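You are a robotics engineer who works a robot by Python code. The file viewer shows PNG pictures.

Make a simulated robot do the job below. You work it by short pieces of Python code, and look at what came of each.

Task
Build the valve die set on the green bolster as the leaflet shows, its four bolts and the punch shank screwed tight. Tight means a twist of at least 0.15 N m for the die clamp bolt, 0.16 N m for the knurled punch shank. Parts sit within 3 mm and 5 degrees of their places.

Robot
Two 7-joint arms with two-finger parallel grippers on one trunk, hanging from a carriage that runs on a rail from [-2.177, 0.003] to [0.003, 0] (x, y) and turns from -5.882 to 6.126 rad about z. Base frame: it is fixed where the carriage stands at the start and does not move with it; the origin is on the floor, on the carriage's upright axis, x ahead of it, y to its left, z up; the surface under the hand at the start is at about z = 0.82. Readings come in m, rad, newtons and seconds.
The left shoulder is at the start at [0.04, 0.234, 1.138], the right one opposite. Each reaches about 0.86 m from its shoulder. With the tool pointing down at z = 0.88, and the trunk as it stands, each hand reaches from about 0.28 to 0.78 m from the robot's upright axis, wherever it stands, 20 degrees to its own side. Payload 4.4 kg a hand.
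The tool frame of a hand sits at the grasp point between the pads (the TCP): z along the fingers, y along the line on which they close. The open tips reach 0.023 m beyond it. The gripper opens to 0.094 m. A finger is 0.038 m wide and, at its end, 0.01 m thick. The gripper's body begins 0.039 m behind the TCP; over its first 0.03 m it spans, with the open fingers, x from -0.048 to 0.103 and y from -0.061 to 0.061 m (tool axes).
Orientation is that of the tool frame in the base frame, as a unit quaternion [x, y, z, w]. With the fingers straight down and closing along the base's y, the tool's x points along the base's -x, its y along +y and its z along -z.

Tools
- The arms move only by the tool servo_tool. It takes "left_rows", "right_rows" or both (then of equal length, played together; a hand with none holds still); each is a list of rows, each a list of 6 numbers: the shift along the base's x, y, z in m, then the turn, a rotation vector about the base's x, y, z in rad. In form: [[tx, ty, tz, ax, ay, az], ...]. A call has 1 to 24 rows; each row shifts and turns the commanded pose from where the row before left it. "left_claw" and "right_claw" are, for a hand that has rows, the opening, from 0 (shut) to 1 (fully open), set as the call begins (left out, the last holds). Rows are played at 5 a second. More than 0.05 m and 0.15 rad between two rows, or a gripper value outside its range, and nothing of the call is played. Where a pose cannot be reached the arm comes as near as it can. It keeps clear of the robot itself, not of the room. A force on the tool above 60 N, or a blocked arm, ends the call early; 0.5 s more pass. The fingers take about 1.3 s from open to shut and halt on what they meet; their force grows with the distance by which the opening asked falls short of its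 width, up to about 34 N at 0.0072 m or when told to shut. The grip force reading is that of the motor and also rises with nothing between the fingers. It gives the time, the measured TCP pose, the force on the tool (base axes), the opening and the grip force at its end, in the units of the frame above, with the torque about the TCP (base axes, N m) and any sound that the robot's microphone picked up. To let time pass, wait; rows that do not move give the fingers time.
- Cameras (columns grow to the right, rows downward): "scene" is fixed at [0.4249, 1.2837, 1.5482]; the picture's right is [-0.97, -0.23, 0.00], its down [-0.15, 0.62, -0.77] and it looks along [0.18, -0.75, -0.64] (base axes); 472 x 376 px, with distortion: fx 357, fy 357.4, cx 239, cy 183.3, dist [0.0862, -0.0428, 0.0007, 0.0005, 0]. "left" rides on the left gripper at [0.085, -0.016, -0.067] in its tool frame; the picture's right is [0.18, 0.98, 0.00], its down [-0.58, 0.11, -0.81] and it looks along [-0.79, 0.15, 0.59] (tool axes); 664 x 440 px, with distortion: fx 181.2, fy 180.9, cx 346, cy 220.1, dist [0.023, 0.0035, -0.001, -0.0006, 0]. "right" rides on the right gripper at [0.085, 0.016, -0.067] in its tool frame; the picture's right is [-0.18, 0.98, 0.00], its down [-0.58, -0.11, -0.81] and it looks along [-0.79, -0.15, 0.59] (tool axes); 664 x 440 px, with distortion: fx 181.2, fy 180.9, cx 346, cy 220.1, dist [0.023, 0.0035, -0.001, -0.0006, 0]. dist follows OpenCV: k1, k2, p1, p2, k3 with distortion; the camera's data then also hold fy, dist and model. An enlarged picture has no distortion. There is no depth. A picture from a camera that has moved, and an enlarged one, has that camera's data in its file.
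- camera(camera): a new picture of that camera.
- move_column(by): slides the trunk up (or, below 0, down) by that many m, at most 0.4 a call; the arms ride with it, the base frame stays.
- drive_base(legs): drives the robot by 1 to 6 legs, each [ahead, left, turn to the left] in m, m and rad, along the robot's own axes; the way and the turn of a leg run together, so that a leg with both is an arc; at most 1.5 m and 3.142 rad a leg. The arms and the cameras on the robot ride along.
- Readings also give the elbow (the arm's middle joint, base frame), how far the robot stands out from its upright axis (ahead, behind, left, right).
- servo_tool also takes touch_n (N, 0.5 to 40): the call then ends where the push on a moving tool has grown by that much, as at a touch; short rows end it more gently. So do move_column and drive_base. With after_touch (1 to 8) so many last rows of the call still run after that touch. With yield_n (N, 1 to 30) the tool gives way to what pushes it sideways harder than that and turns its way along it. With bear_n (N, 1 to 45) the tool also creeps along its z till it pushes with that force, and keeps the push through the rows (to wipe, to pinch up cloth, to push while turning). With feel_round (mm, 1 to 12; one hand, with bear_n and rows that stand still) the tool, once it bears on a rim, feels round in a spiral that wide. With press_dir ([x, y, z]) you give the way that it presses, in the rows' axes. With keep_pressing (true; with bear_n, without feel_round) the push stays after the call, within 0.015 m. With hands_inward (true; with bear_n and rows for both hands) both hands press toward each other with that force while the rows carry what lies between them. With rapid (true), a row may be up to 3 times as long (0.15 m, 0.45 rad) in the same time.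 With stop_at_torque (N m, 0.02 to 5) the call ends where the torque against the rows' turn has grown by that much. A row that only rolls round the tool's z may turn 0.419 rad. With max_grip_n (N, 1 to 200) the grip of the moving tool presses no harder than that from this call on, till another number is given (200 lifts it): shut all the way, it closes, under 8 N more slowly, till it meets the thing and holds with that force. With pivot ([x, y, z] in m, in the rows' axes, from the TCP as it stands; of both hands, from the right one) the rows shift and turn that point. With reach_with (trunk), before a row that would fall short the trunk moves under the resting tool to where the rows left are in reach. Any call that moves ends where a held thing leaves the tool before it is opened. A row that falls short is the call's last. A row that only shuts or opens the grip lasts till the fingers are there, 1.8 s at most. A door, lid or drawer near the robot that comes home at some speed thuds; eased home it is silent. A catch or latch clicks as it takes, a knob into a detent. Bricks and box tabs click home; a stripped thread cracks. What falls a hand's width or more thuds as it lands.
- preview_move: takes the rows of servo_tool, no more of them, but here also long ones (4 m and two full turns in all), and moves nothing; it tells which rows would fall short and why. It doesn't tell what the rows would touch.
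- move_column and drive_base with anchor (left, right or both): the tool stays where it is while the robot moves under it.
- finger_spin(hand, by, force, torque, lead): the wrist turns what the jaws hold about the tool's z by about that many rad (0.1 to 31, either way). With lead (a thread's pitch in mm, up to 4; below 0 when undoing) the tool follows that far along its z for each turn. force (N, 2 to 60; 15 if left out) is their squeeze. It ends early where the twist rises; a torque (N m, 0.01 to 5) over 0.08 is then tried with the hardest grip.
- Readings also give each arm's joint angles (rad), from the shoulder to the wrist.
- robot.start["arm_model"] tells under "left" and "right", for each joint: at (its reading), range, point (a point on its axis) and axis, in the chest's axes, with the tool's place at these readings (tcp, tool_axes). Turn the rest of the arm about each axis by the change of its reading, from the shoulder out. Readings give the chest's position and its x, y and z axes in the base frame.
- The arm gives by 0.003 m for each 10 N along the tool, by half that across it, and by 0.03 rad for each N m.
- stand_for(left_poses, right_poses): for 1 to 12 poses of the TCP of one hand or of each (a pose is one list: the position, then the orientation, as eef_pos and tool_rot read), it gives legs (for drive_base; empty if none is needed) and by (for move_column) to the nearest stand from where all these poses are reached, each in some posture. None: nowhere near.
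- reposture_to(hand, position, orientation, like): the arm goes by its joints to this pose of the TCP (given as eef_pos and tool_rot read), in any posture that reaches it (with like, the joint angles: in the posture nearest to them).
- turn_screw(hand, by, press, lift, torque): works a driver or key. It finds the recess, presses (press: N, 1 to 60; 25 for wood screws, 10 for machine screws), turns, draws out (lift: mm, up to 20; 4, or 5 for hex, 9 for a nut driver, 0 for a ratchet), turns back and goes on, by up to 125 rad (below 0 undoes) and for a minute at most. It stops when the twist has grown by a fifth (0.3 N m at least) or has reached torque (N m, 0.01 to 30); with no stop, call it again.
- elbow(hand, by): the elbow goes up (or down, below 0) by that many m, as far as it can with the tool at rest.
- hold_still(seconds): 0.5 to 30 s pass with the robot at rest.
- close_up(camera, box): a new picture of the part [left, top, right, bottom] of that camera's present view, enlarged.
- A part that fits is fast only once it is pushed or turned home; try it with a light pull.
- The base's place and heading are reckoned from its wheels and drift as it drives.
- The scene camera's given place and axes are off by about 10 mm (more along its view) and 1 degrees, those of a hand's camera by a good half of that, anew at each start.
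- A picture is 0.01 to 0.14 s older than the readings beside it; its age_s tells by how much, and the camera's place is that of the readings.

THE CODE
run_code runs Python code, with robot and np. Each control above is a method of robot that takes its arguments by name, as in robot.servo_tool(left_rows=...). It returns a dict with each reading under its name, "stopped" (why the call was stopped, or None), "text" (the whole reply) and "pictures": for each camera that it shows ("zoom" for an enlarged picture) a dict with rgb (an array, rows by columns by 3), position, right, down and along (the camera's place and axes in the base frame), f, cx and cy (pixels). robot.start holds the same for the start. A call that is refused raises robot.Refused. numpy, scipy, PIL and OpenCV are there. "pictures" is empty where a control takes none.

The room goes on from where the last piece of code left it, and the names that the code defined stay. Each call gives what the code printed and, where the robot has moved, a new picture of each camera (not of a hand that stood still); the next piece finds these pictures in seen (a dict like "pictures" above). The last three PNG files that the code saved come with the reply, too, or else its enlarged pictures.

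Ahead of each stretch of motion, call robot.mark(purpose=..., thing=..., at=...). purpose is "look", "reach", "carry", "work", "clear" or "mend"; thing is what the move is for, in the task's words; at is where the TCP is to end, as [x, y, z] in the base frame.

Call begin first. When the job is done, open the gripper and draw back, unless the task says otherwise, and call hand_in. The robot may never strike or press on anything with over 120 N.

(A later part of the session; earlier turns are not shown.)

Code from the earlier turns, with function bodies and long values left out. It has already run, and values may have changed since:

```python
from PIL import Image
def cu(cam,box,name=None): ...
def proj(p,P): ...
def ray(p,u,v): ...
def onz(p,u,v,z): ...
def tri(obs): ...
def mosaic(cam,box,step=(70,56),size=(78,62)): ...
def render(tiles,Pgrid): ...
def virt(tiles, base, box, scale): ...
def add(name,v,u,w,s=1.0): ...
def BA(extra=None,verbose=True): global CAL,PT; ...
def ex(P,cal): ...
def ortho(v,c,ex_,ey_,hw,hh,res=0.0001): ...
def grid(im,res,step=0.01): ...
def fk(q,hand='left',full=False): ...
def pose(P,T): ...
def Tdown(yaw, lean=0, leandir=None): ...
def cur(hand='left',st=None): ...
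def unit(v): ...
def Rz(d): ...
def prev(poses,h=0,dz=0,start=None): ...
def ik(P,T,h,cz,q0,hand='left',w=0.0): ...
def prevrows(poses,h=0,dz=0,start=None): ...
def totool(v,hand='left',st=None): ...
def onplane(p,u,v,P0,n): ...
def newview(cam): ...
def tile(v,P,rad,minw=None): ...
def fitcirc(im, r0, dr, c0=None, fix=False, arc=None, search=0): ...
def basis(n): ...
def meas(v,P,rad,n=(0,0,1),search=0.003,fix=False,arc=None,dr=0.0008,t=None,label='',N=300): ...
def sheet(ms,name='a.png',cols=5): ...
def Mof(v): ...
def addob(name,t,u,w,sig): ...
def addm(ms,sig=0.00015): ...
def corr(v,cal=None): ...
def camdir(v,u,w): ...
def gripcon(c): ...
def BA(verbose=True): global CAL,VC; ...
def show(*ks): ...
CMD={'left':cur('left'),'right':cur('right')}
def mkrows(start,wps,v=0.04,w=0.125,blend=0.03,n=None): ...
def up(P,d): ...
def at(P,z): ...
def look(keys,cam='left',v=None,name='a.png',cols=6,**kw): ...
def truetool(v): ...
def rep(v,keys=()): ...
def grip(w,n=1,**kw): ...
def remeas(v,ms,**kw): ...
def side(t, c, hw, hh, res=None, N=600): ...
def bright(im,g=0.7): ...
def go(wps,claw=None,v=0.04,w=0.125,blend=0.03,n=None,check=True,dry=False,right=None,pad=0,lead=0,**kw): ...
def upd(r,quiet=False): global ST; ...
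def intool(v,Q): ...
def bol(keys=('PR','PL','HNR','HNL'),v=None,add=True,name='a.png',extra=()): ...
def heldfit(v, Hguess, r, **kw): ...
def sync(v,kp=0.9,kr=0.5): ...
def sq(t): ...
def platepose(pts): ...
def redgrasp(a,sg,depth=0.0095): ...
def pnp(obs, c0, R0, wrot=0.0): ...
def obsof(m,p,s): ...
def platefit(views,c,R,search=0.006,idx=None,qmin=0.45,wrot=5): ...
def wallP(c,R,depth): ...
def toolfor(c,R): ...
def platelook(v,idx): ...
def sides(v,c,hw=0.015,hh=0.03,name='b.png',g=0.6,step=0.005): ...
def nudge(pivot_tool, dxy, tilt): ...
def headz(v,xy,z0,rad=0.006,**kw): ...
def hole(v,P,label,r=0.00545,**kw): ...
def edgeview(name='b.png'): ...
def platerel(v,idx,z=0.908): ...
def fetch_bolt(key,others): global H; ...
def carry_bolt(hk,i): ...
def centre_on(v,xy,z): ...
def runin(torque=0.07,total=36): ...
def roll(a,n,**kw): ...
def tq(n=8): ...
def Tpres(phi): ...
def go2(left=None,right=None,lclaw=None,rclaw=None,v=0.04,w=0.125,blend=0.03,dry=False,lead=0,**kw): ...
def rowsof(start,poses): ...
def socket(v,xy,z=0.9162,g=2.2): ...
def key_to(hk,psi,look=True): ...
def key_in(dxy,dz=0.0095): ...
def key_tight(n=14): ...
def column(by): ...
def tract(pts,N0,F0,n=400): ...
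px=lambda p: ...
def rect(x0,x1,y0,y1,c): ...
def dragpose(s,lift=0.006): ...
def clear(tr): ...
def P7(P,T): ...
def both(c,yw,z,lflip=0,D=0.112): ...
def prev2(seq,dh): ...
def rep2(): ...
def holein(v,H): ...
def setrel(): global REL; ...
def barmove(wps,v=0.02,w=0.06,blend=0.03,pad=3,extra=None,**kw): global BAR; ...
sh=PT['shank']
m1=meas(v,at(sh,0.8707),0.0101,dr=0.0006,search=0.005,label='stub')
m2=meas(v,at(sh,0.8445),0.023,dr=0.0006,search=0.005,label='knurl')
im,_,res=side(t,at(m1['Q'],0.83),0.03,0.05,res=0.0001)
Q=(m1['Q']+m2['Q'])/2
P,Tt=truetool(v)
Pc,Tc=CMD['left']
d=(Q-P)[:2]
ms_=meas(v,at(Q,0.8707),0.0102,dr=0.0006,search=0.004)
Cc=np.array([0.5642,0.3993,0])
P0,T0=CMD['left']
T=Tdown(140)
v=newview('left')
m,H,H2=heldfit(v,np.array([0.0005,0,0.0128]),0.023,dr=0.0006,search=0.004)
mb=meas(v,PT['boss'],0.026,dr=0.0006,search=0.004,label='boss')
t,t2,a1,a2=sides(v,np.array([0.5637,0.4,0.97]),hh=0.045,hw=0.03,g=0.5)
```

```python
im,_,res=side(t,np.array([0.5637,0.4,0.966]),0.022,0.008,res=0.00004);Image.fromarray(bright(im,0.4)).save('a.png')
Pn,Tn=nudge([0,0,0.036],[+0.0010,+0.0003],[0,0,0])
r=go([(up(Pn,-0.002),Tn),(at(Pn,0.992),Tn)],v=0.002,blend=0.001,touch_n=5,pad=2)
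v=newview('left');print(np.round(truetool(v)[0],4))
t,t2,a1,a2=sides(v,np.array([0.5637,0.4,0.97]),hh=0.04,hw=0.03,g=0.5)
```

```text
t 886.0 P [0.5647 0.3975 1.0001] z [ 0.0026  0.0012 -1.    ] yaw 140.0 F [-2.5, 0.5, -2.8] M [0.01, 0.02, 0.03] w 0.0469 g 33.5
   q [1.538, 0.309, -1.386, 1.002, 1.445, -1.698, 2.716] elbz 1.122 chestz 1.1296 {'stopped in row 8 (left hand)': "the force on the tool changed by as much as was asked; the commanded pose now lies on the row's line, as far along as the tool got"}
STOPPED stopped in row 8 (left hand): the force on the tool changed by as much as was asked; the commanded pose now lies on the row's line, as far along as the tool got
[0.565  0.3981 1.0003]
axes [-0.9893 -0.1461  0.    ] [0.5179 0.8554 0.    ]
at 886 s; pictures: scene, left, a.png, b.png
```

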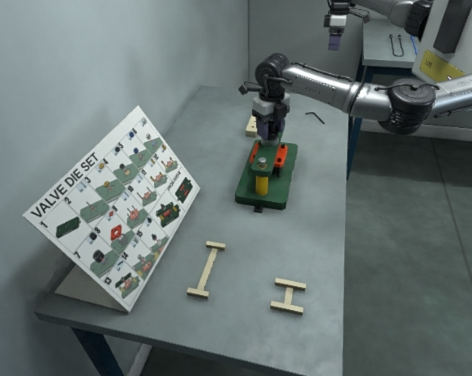

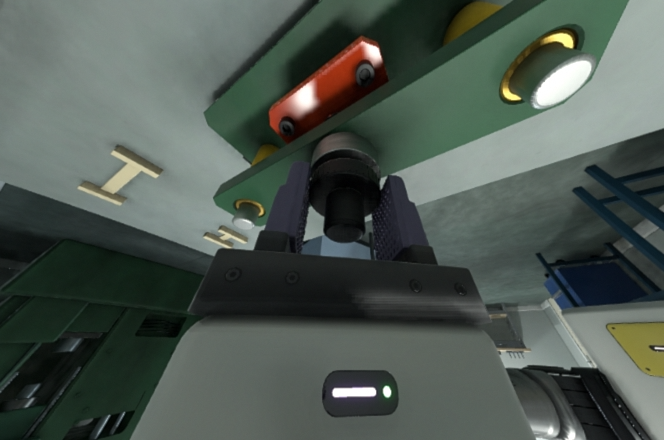

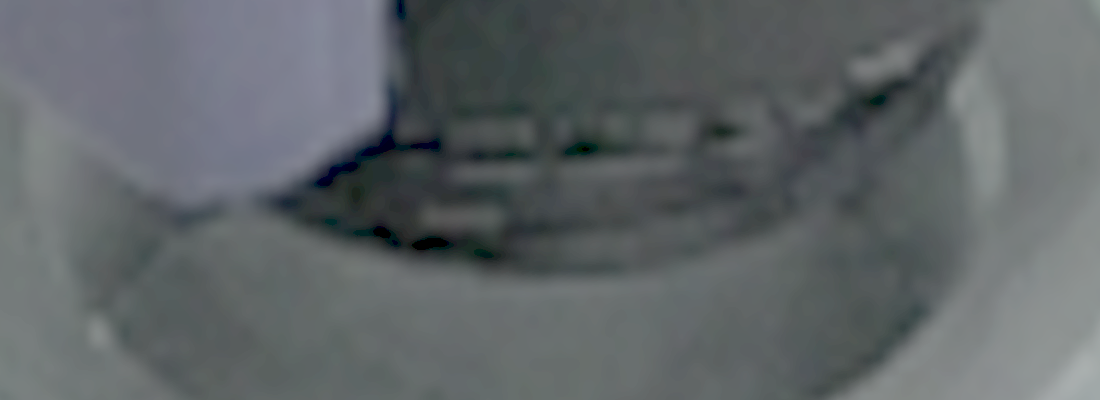

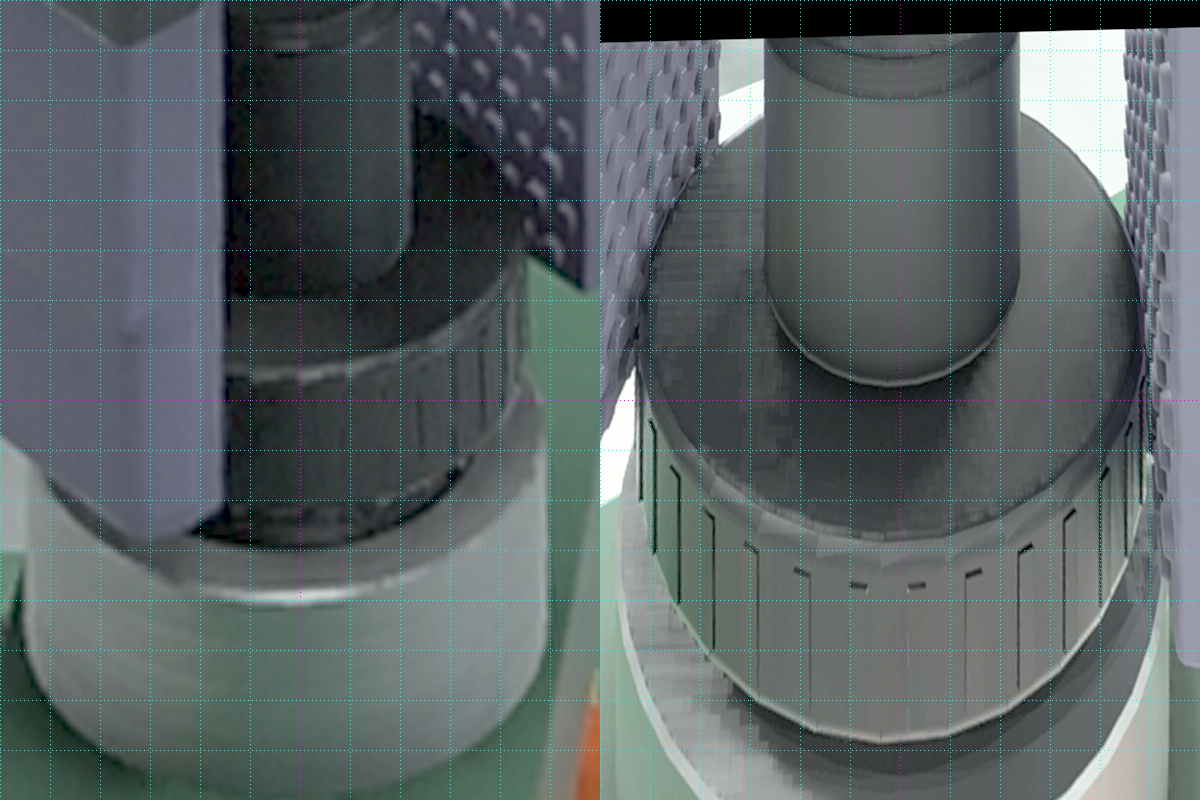

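```python
robot.mark(purpose='work',thing='knurled punch shank, screwed into the boss',at=[0.5647,0.398,0.991])
z0=cur()[0][2];rows=[[0.,0,0,0,0,-x] for x in [0.08,0.16]+[0.27]*19]
print(robot.preview_move(left_rows=rows)['text'])
r=upd(robot.servo_tool(left_rows=rows,bear_n=4,stop_at_torque=0.12));CMD['left']=cur()
print(r['text']);print(cur()[0][2]-z0)
v=newview('left');print(np.round(truetool(v)[0],4))
t,t2,a1,a2=sides(v,np.array([0.5637,0.4,0.97]),hh=0.04,hw=0.03,g=0.5)
```

```text
every row is in reach
t 890.7 P [0.5659 0.3981 0.9976] z [-0.0007  0.006  -1.    ] yaw -167.4 F [-3.9, 1.2, 0.5] M [-0.01, -0.01, 0.03] w 0.0469 g 34.1
   q [1.524, 0.304, -1.36, 0.997, 1.419, -1.712, -2.656] elbz 1.1173 chestz 1.1296 {}
clock: 890.7
left_eef_pos: [0.5659, 0.3981, 0.9976]
left_tool_rot: [0.994, 0.11, 0.0, -0.003]
left_contact_force: [-3.9, 1.2, 0.5]
left_wrist_torque: [-0.01, -0.01, 0.03]
left_grip_width: 0.0469
left_grasp_force: 34.1
left_joint angles: [1.524, 0.304, -1.36, 0.997, 1.419, -1.712, -2.656]
left_elbow: [0.2445, 0.4546, 1.1173]
right_eef_pos: [0.4193, -0.1506, 1.0603]
right_tool_rot: [-0.002, 1.0, 0.002, 0.001]
right_contact_force: [-0.3, 0.0, -1.0]
right_wrist_torque: [0.02, -0.02, -0.01]
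right_grip_width: 0.068
right_grasp_force: 0.1
right_joint angles: [1.642, 1.286, -1.299, 2.423, 1.845, -1.775, 1.573]
right_elbow: [0.3931, -0.4701, 1.1492]
left joints allow a turn about the tool's z of: [0.349, -5.76]
trunk travel left (down, up): [-0.267, 0.503]
robot x, y, heading: [-0.0004, -0.003, 0.413]
stands out: [0.794, 0.094, 0.396, 0.655]
chest position: [-0.0002, 0.0002, 1.1296]
chest axes: [[0.917, 0.3988, -0.0004], [-0.3988, 0.917, 0.0003], [0.0005, -0.0001, 1.0]]
-0.0024999999999999467
[0.5648 0.3988 0.9975]
axes [-0.9893 -0.1461  0.    ] [-0.3555  0.9347  0.    ]
at 891 s; pictures: scene, left, b.png
```

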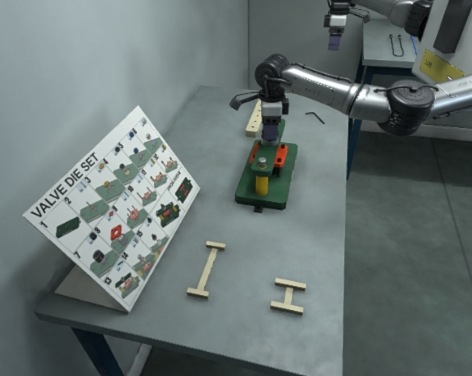

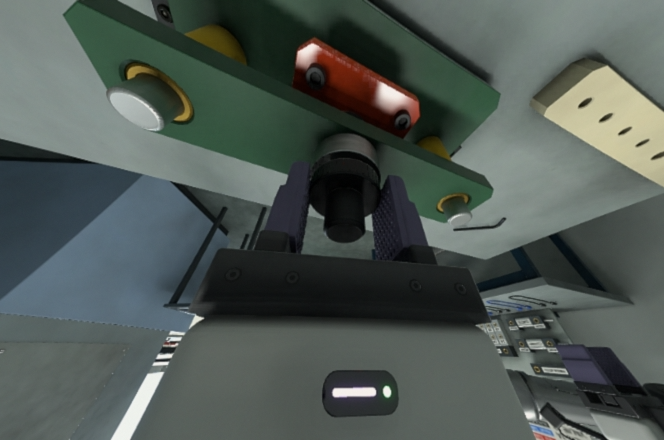

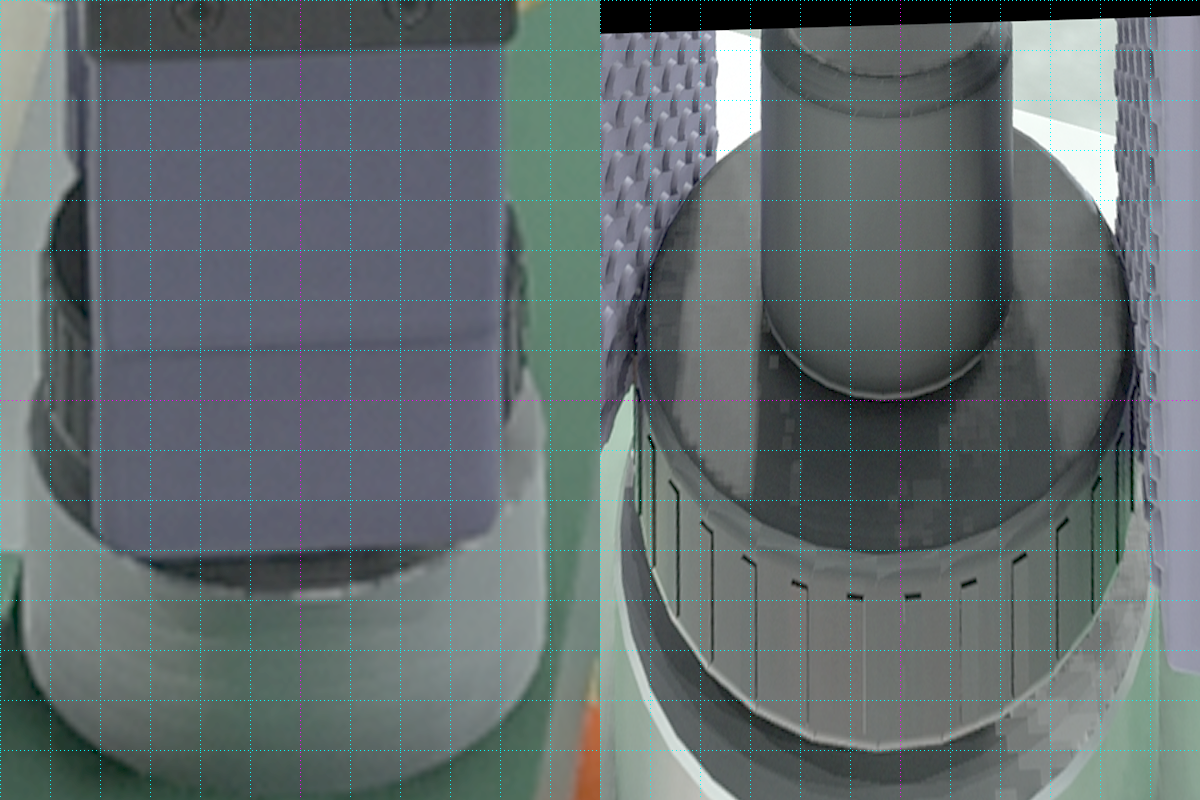

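```python
r=upd(robot.finger_spin(hand='left',by=28,lead=1.8,torque=0.3));CMD['left']=cur()
print([l for l in r['text'].split('\n') if not l.startswith(('left_','right','chest'))])
v=newview('left');print(np.round(truetool(v)[0],4))
t,t2,a1,a2=sides(v,np.array([0.5637,0.4,0.97]),hh=0.04,hw=0.03,g=0.5)
```

```text
t 959.6 P [0.5652 0.3988 0.9919] z [-0.0001  0.006  -1.    ] yaw 1.6 F [0.3, -0.2, 0.3] M [0.01, -0.01, -0.02] w 0.0713 g 0.0
   q [1.25, 0.148, -0.684, 1.004, 0.773, -2.016, 0.133] elbz 1.0356 chestz 1.1296 {'left_mean force': [0.05, -0.09, -0.04], 'fingers rolled': 13.491, 'strokes': 7}
['clock: 959.6', 'trunk travel left (down, up): [-0.267, 0.503]', 'robot x, y, heading: [-0.0004, -0.003, 0.413]', 'stands out: [0.731, 0.094, 0.352, 0.655]', 'fingers rolled: 13.491', 'strokes: 7', 'stopped: the twist at the wrist rose to the torque asked for']
[0.5657 0.3996 0.9928]
axes [-0.9893 -0.1461  0.    ] [ 0.2082 -0.9781  0.    ]
at 960 s; pictures: scene, left, b.png
```

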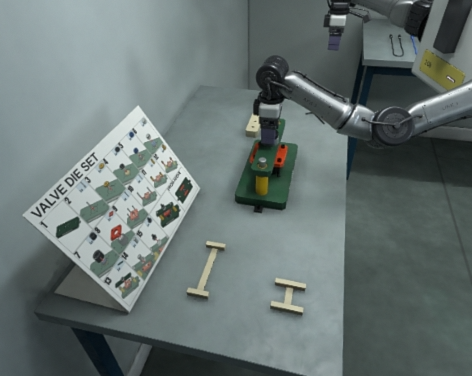

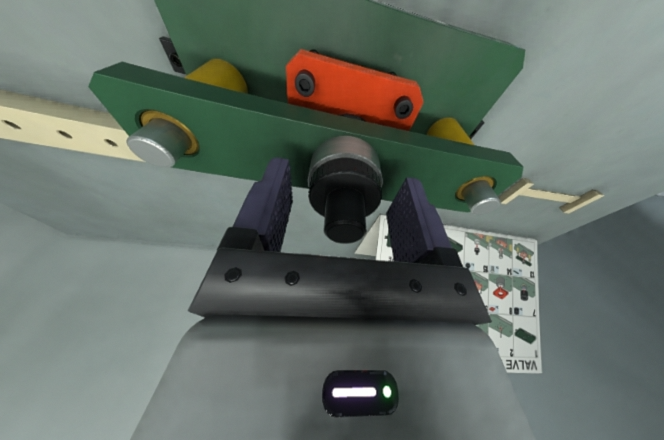

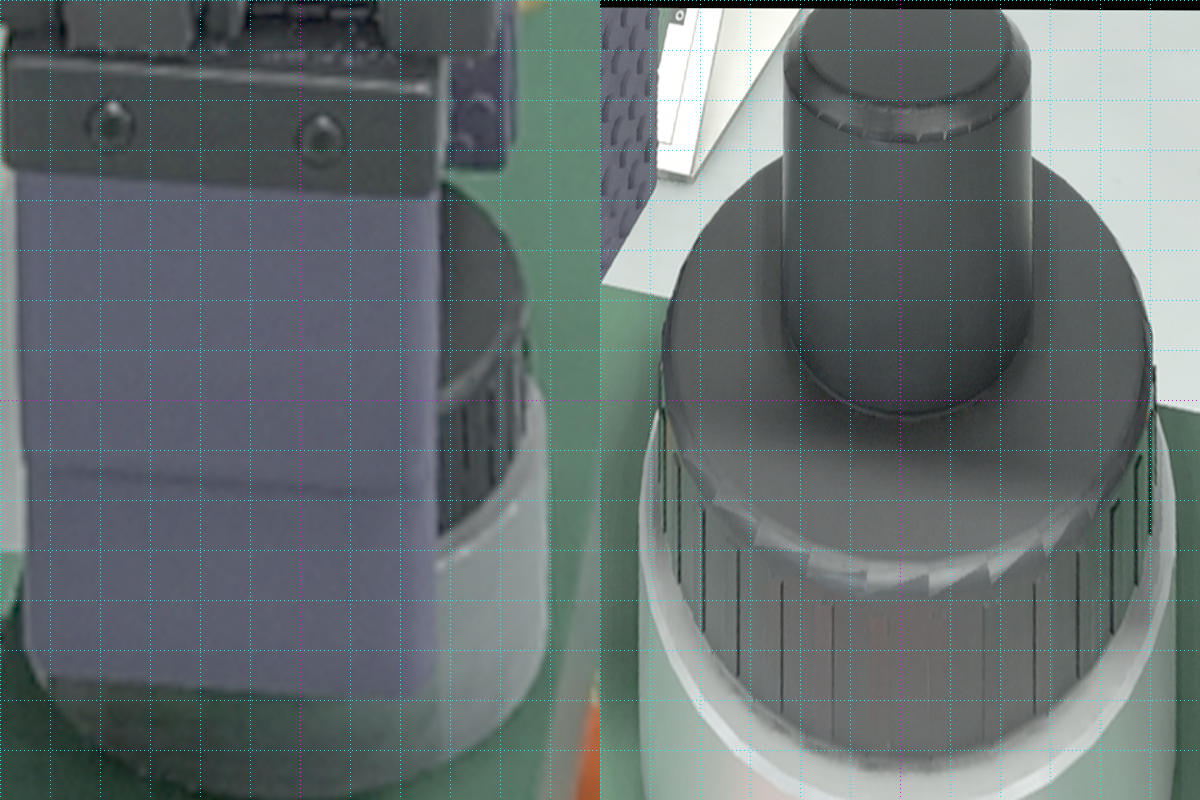

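```python
mb=meas(v,PT['boss'],0.026,dr=0.0005,search=0.003,label='boss',fix=False)
c=corr(v)['position'];print('boss',mb['Q'],mb['r'],mb['q'])
out=[mb]
for nm,z,r0 in(('knurl',0.9795,0.023),('stub',1.0055,0.0102)):
    m=meas(v,at(PT['boss'],z),r0,dr=0.0005,search=0.004,label=nm);out.append(m)
    dv=m['Q']-c;k=((mb['Q']-c)[:2]@dv[:2])/(dv[:2]@dv[:2]);Qx=c+k*dv
    print(nm,np.round(m['Q'],4),round(m['r']*1000,2),round(m['q'],2),'on axis',np.round(Qx,4),'r',round(m['r']*k*1000,2))
sheet(out,'a.png',3)
vr=newview('right');t=tile(vr,np.array([0.5637,0.4,0.96]),0.05);Image.fromarray(bright(t['rgb'],0.6)).resize((1328,880)).save('b.png')
```

```text
boss [0.5665 0.3992 0.9647] 0.026189884355862218 0.525
knurl [0.566  0.3998 0.9795] 23.12 0.59 on axis [0.5664 0.3998 0.9791] r 23.22
stub [0.5662 0.3999 1.0055] 10.37 0.61 on axis [0.5664 0.4    1.0054] r 10.39
at 960 s; pictures: a.png, b.png
```

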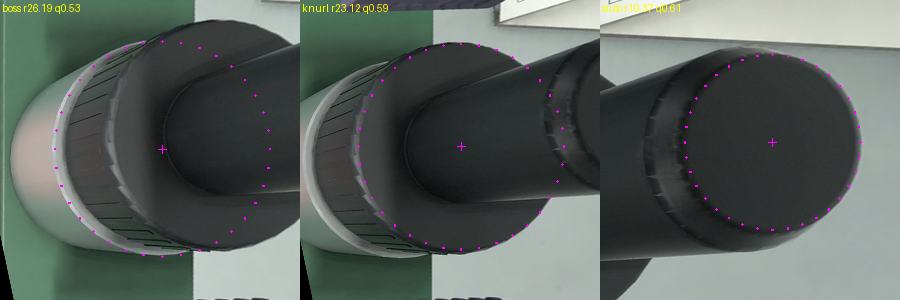

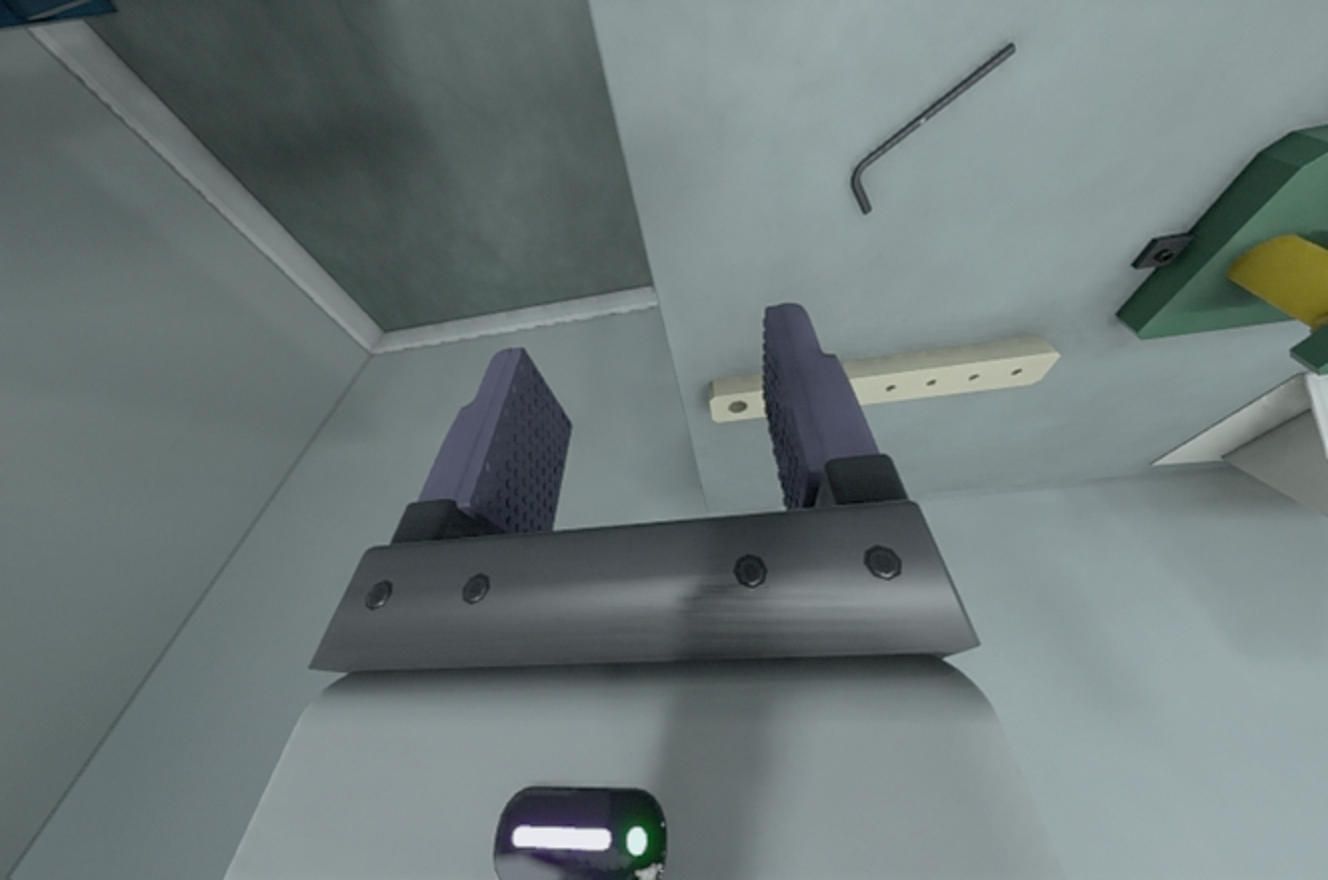

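```python
robot.mark(purpose='clear',thing='finished valve die set',at=[0.38,0.40,1.07])
P0,T0=CMD['left']
r=go([(P0+[-0.006,0,0.05],T0),(np.array([0.38,0.40,1.07]),Tdown(0))],v=0.03,blend=0.025)
v=newview('left');vs=newview('scene')
t=tile(v,np.array([0.5637,0.4,0.91]),0.125);Image.fromarray(bright(t['rgb'][::-1,::-1],0.7)).resize((1328,880)).save('a.png')
ts=tile(vs,np.array([0.5637,0.42,0.915]),0.11);Image.fromarray(bright(ts['rgb'],0.7)).resize((1180,940)).save('b.png')
ts=tile(vs,np.array([0.5637,0.4,0.97]),0.04);im,_,res=side(ts,np.array([0.5637,0.4,0.97]),0.032,0.05,res=0.0001)
t2=tile(v,np.array([0.5637,0.4,0.97]),0.04);im2,_,res=side(t2,np.array([0.5637,0.4,0.97]),0.032,0.05,res=0.0001)
Image.fromarray(np.hstack([grid(bright(im,0.55),res,0.005),grid(bright(im2,0.55),res,0.005)])).save('c.png')
```

```text
t 962.1 P [0.3798 0.4003 1.0714] z [-0.002 -0.002 -1.   ] yaw 0.1 F [0.3, -0.1, -0.2] M [0.03, -0.02, 0.0] w 0.0713 g 0.0
   q [1.641, 0.778, -1.36, 1.819, 1.689, -1.812, 0.653] elbz 1.1534 chestz 1.1262 {}
   err mm [-0.2  0.3  1.4] mrad [-2.  2.  2.]
at 962 s; pictures: scene, left, a.png, b.png, c.png
```

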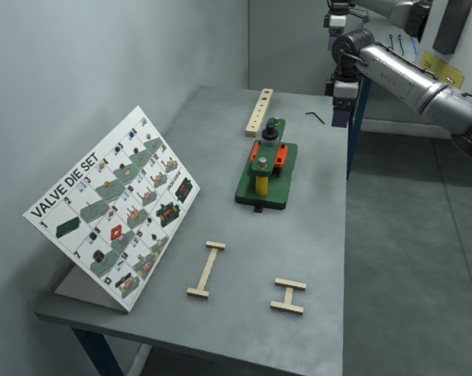

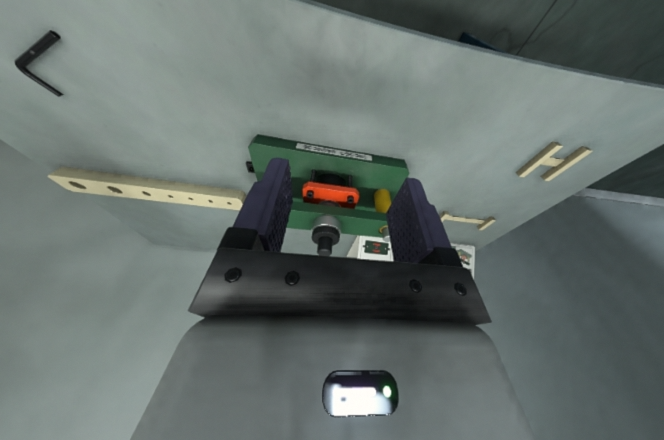

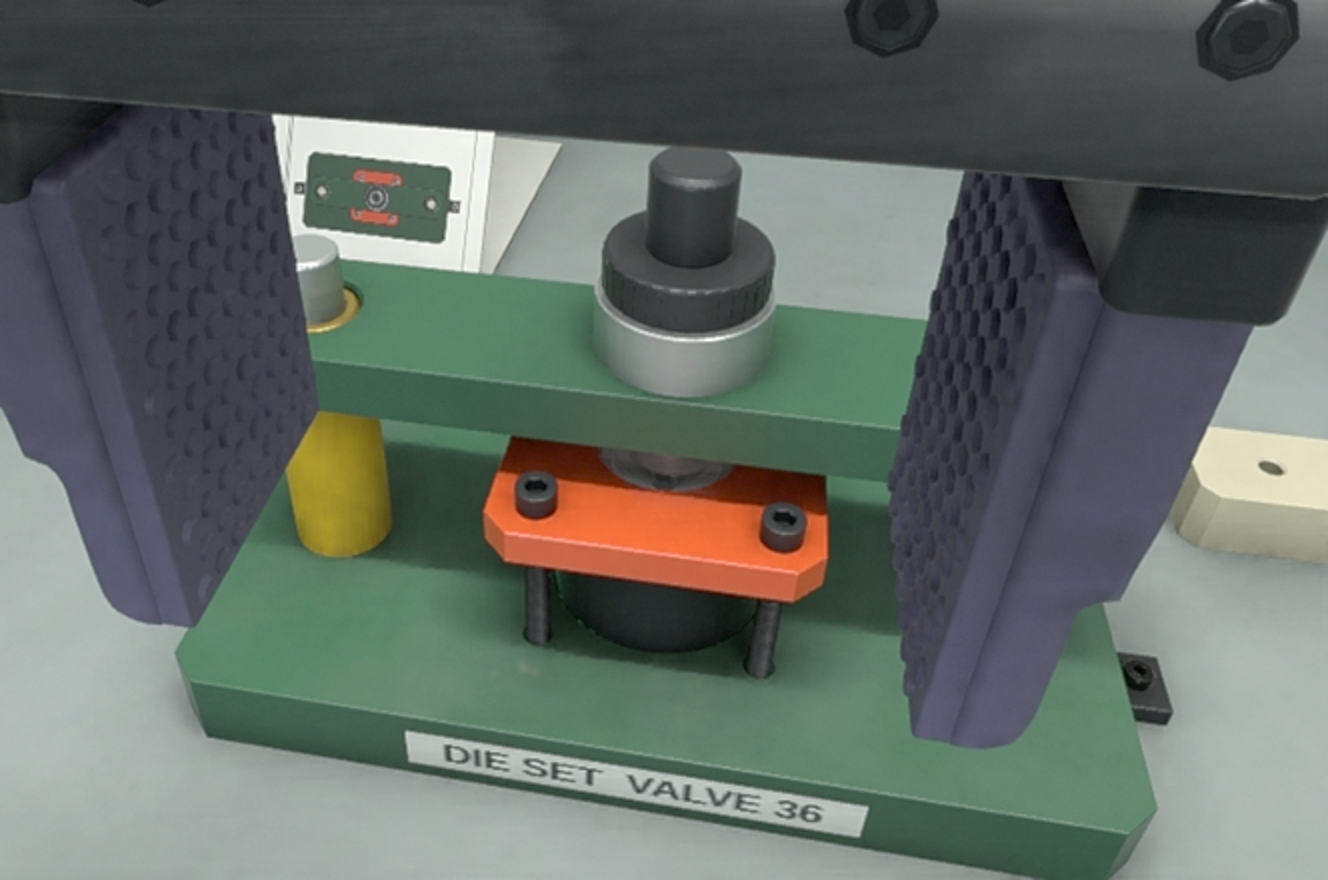

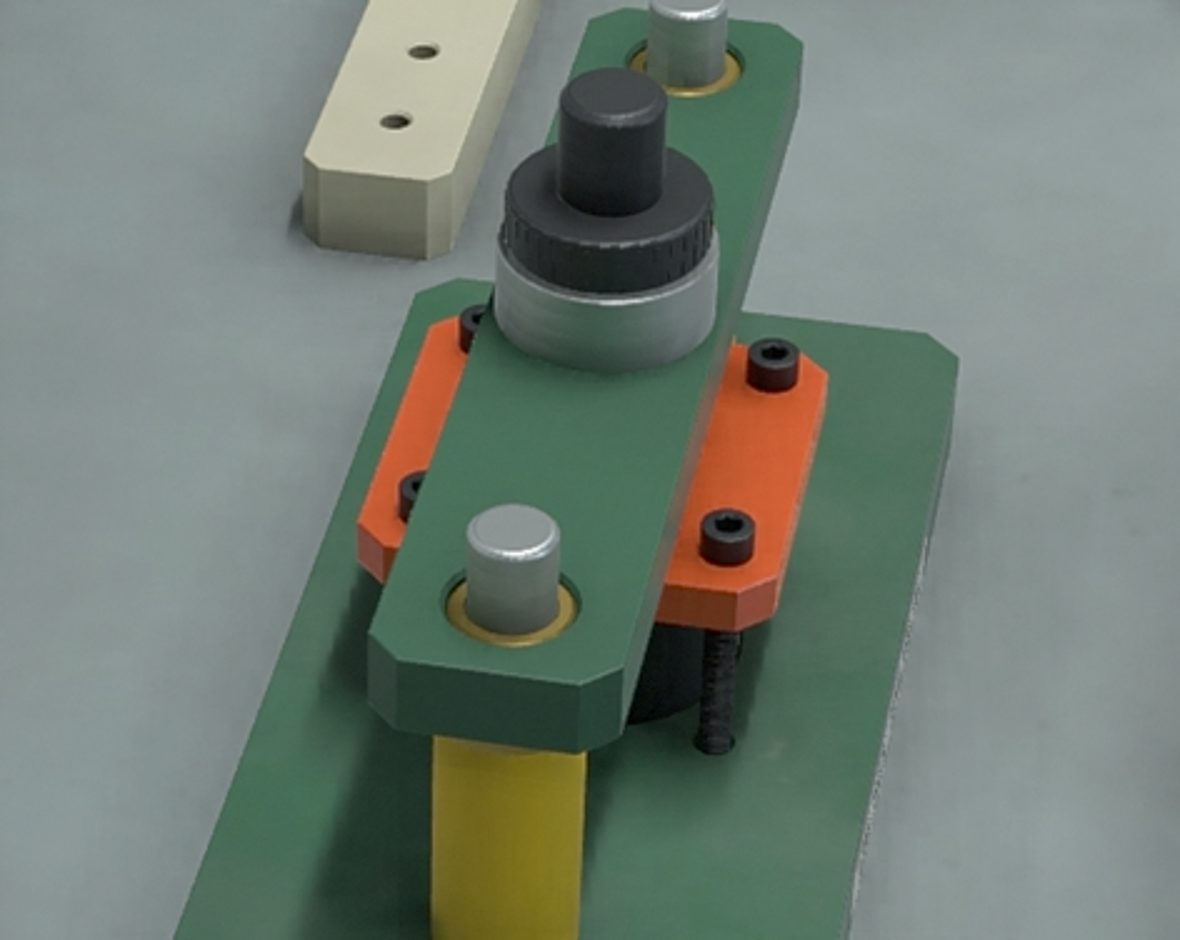

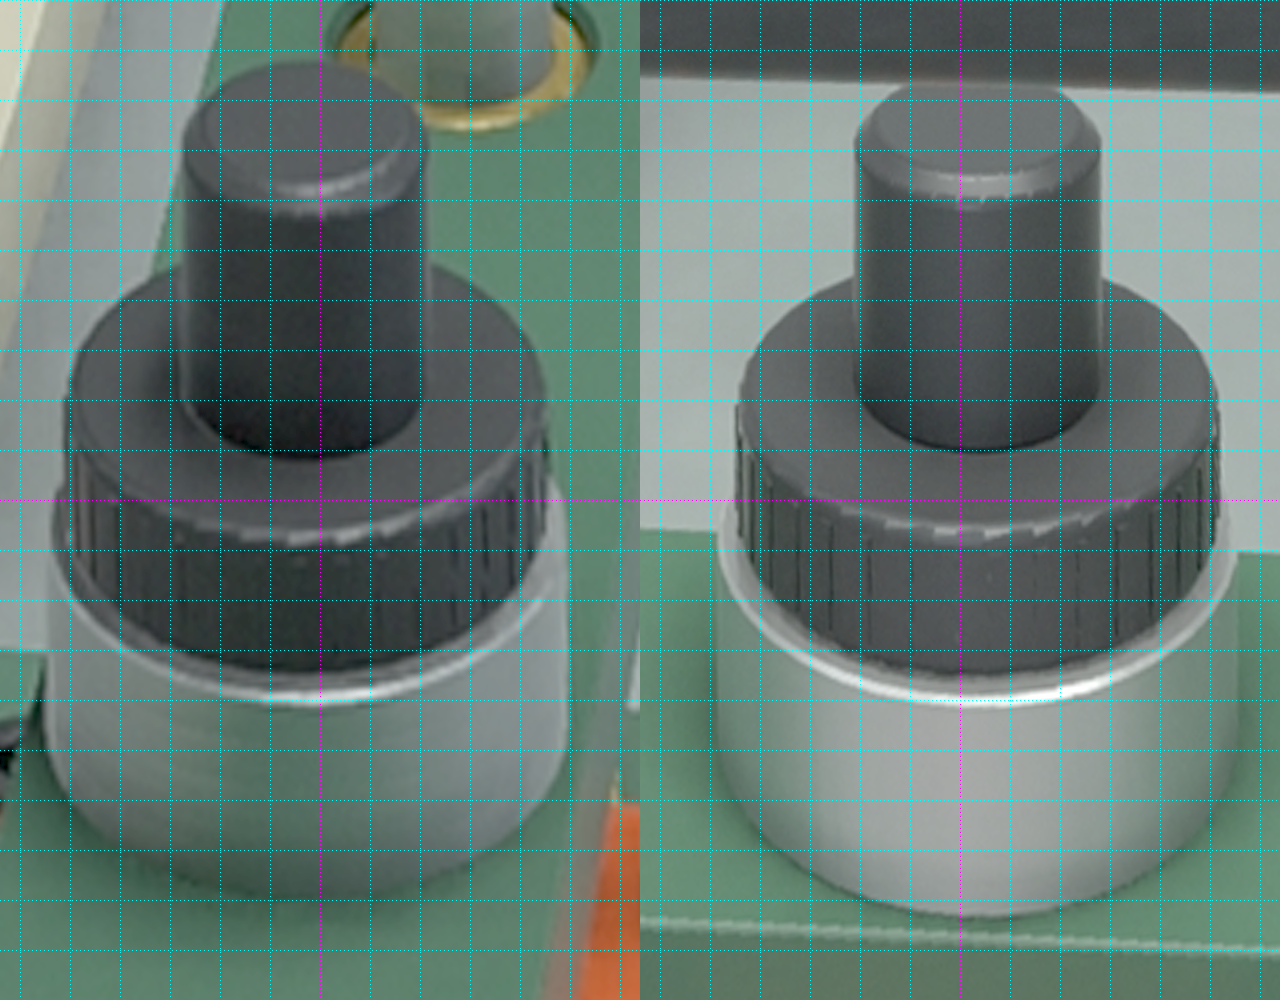

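Request:
hand_in()

```text
Handed in.
```

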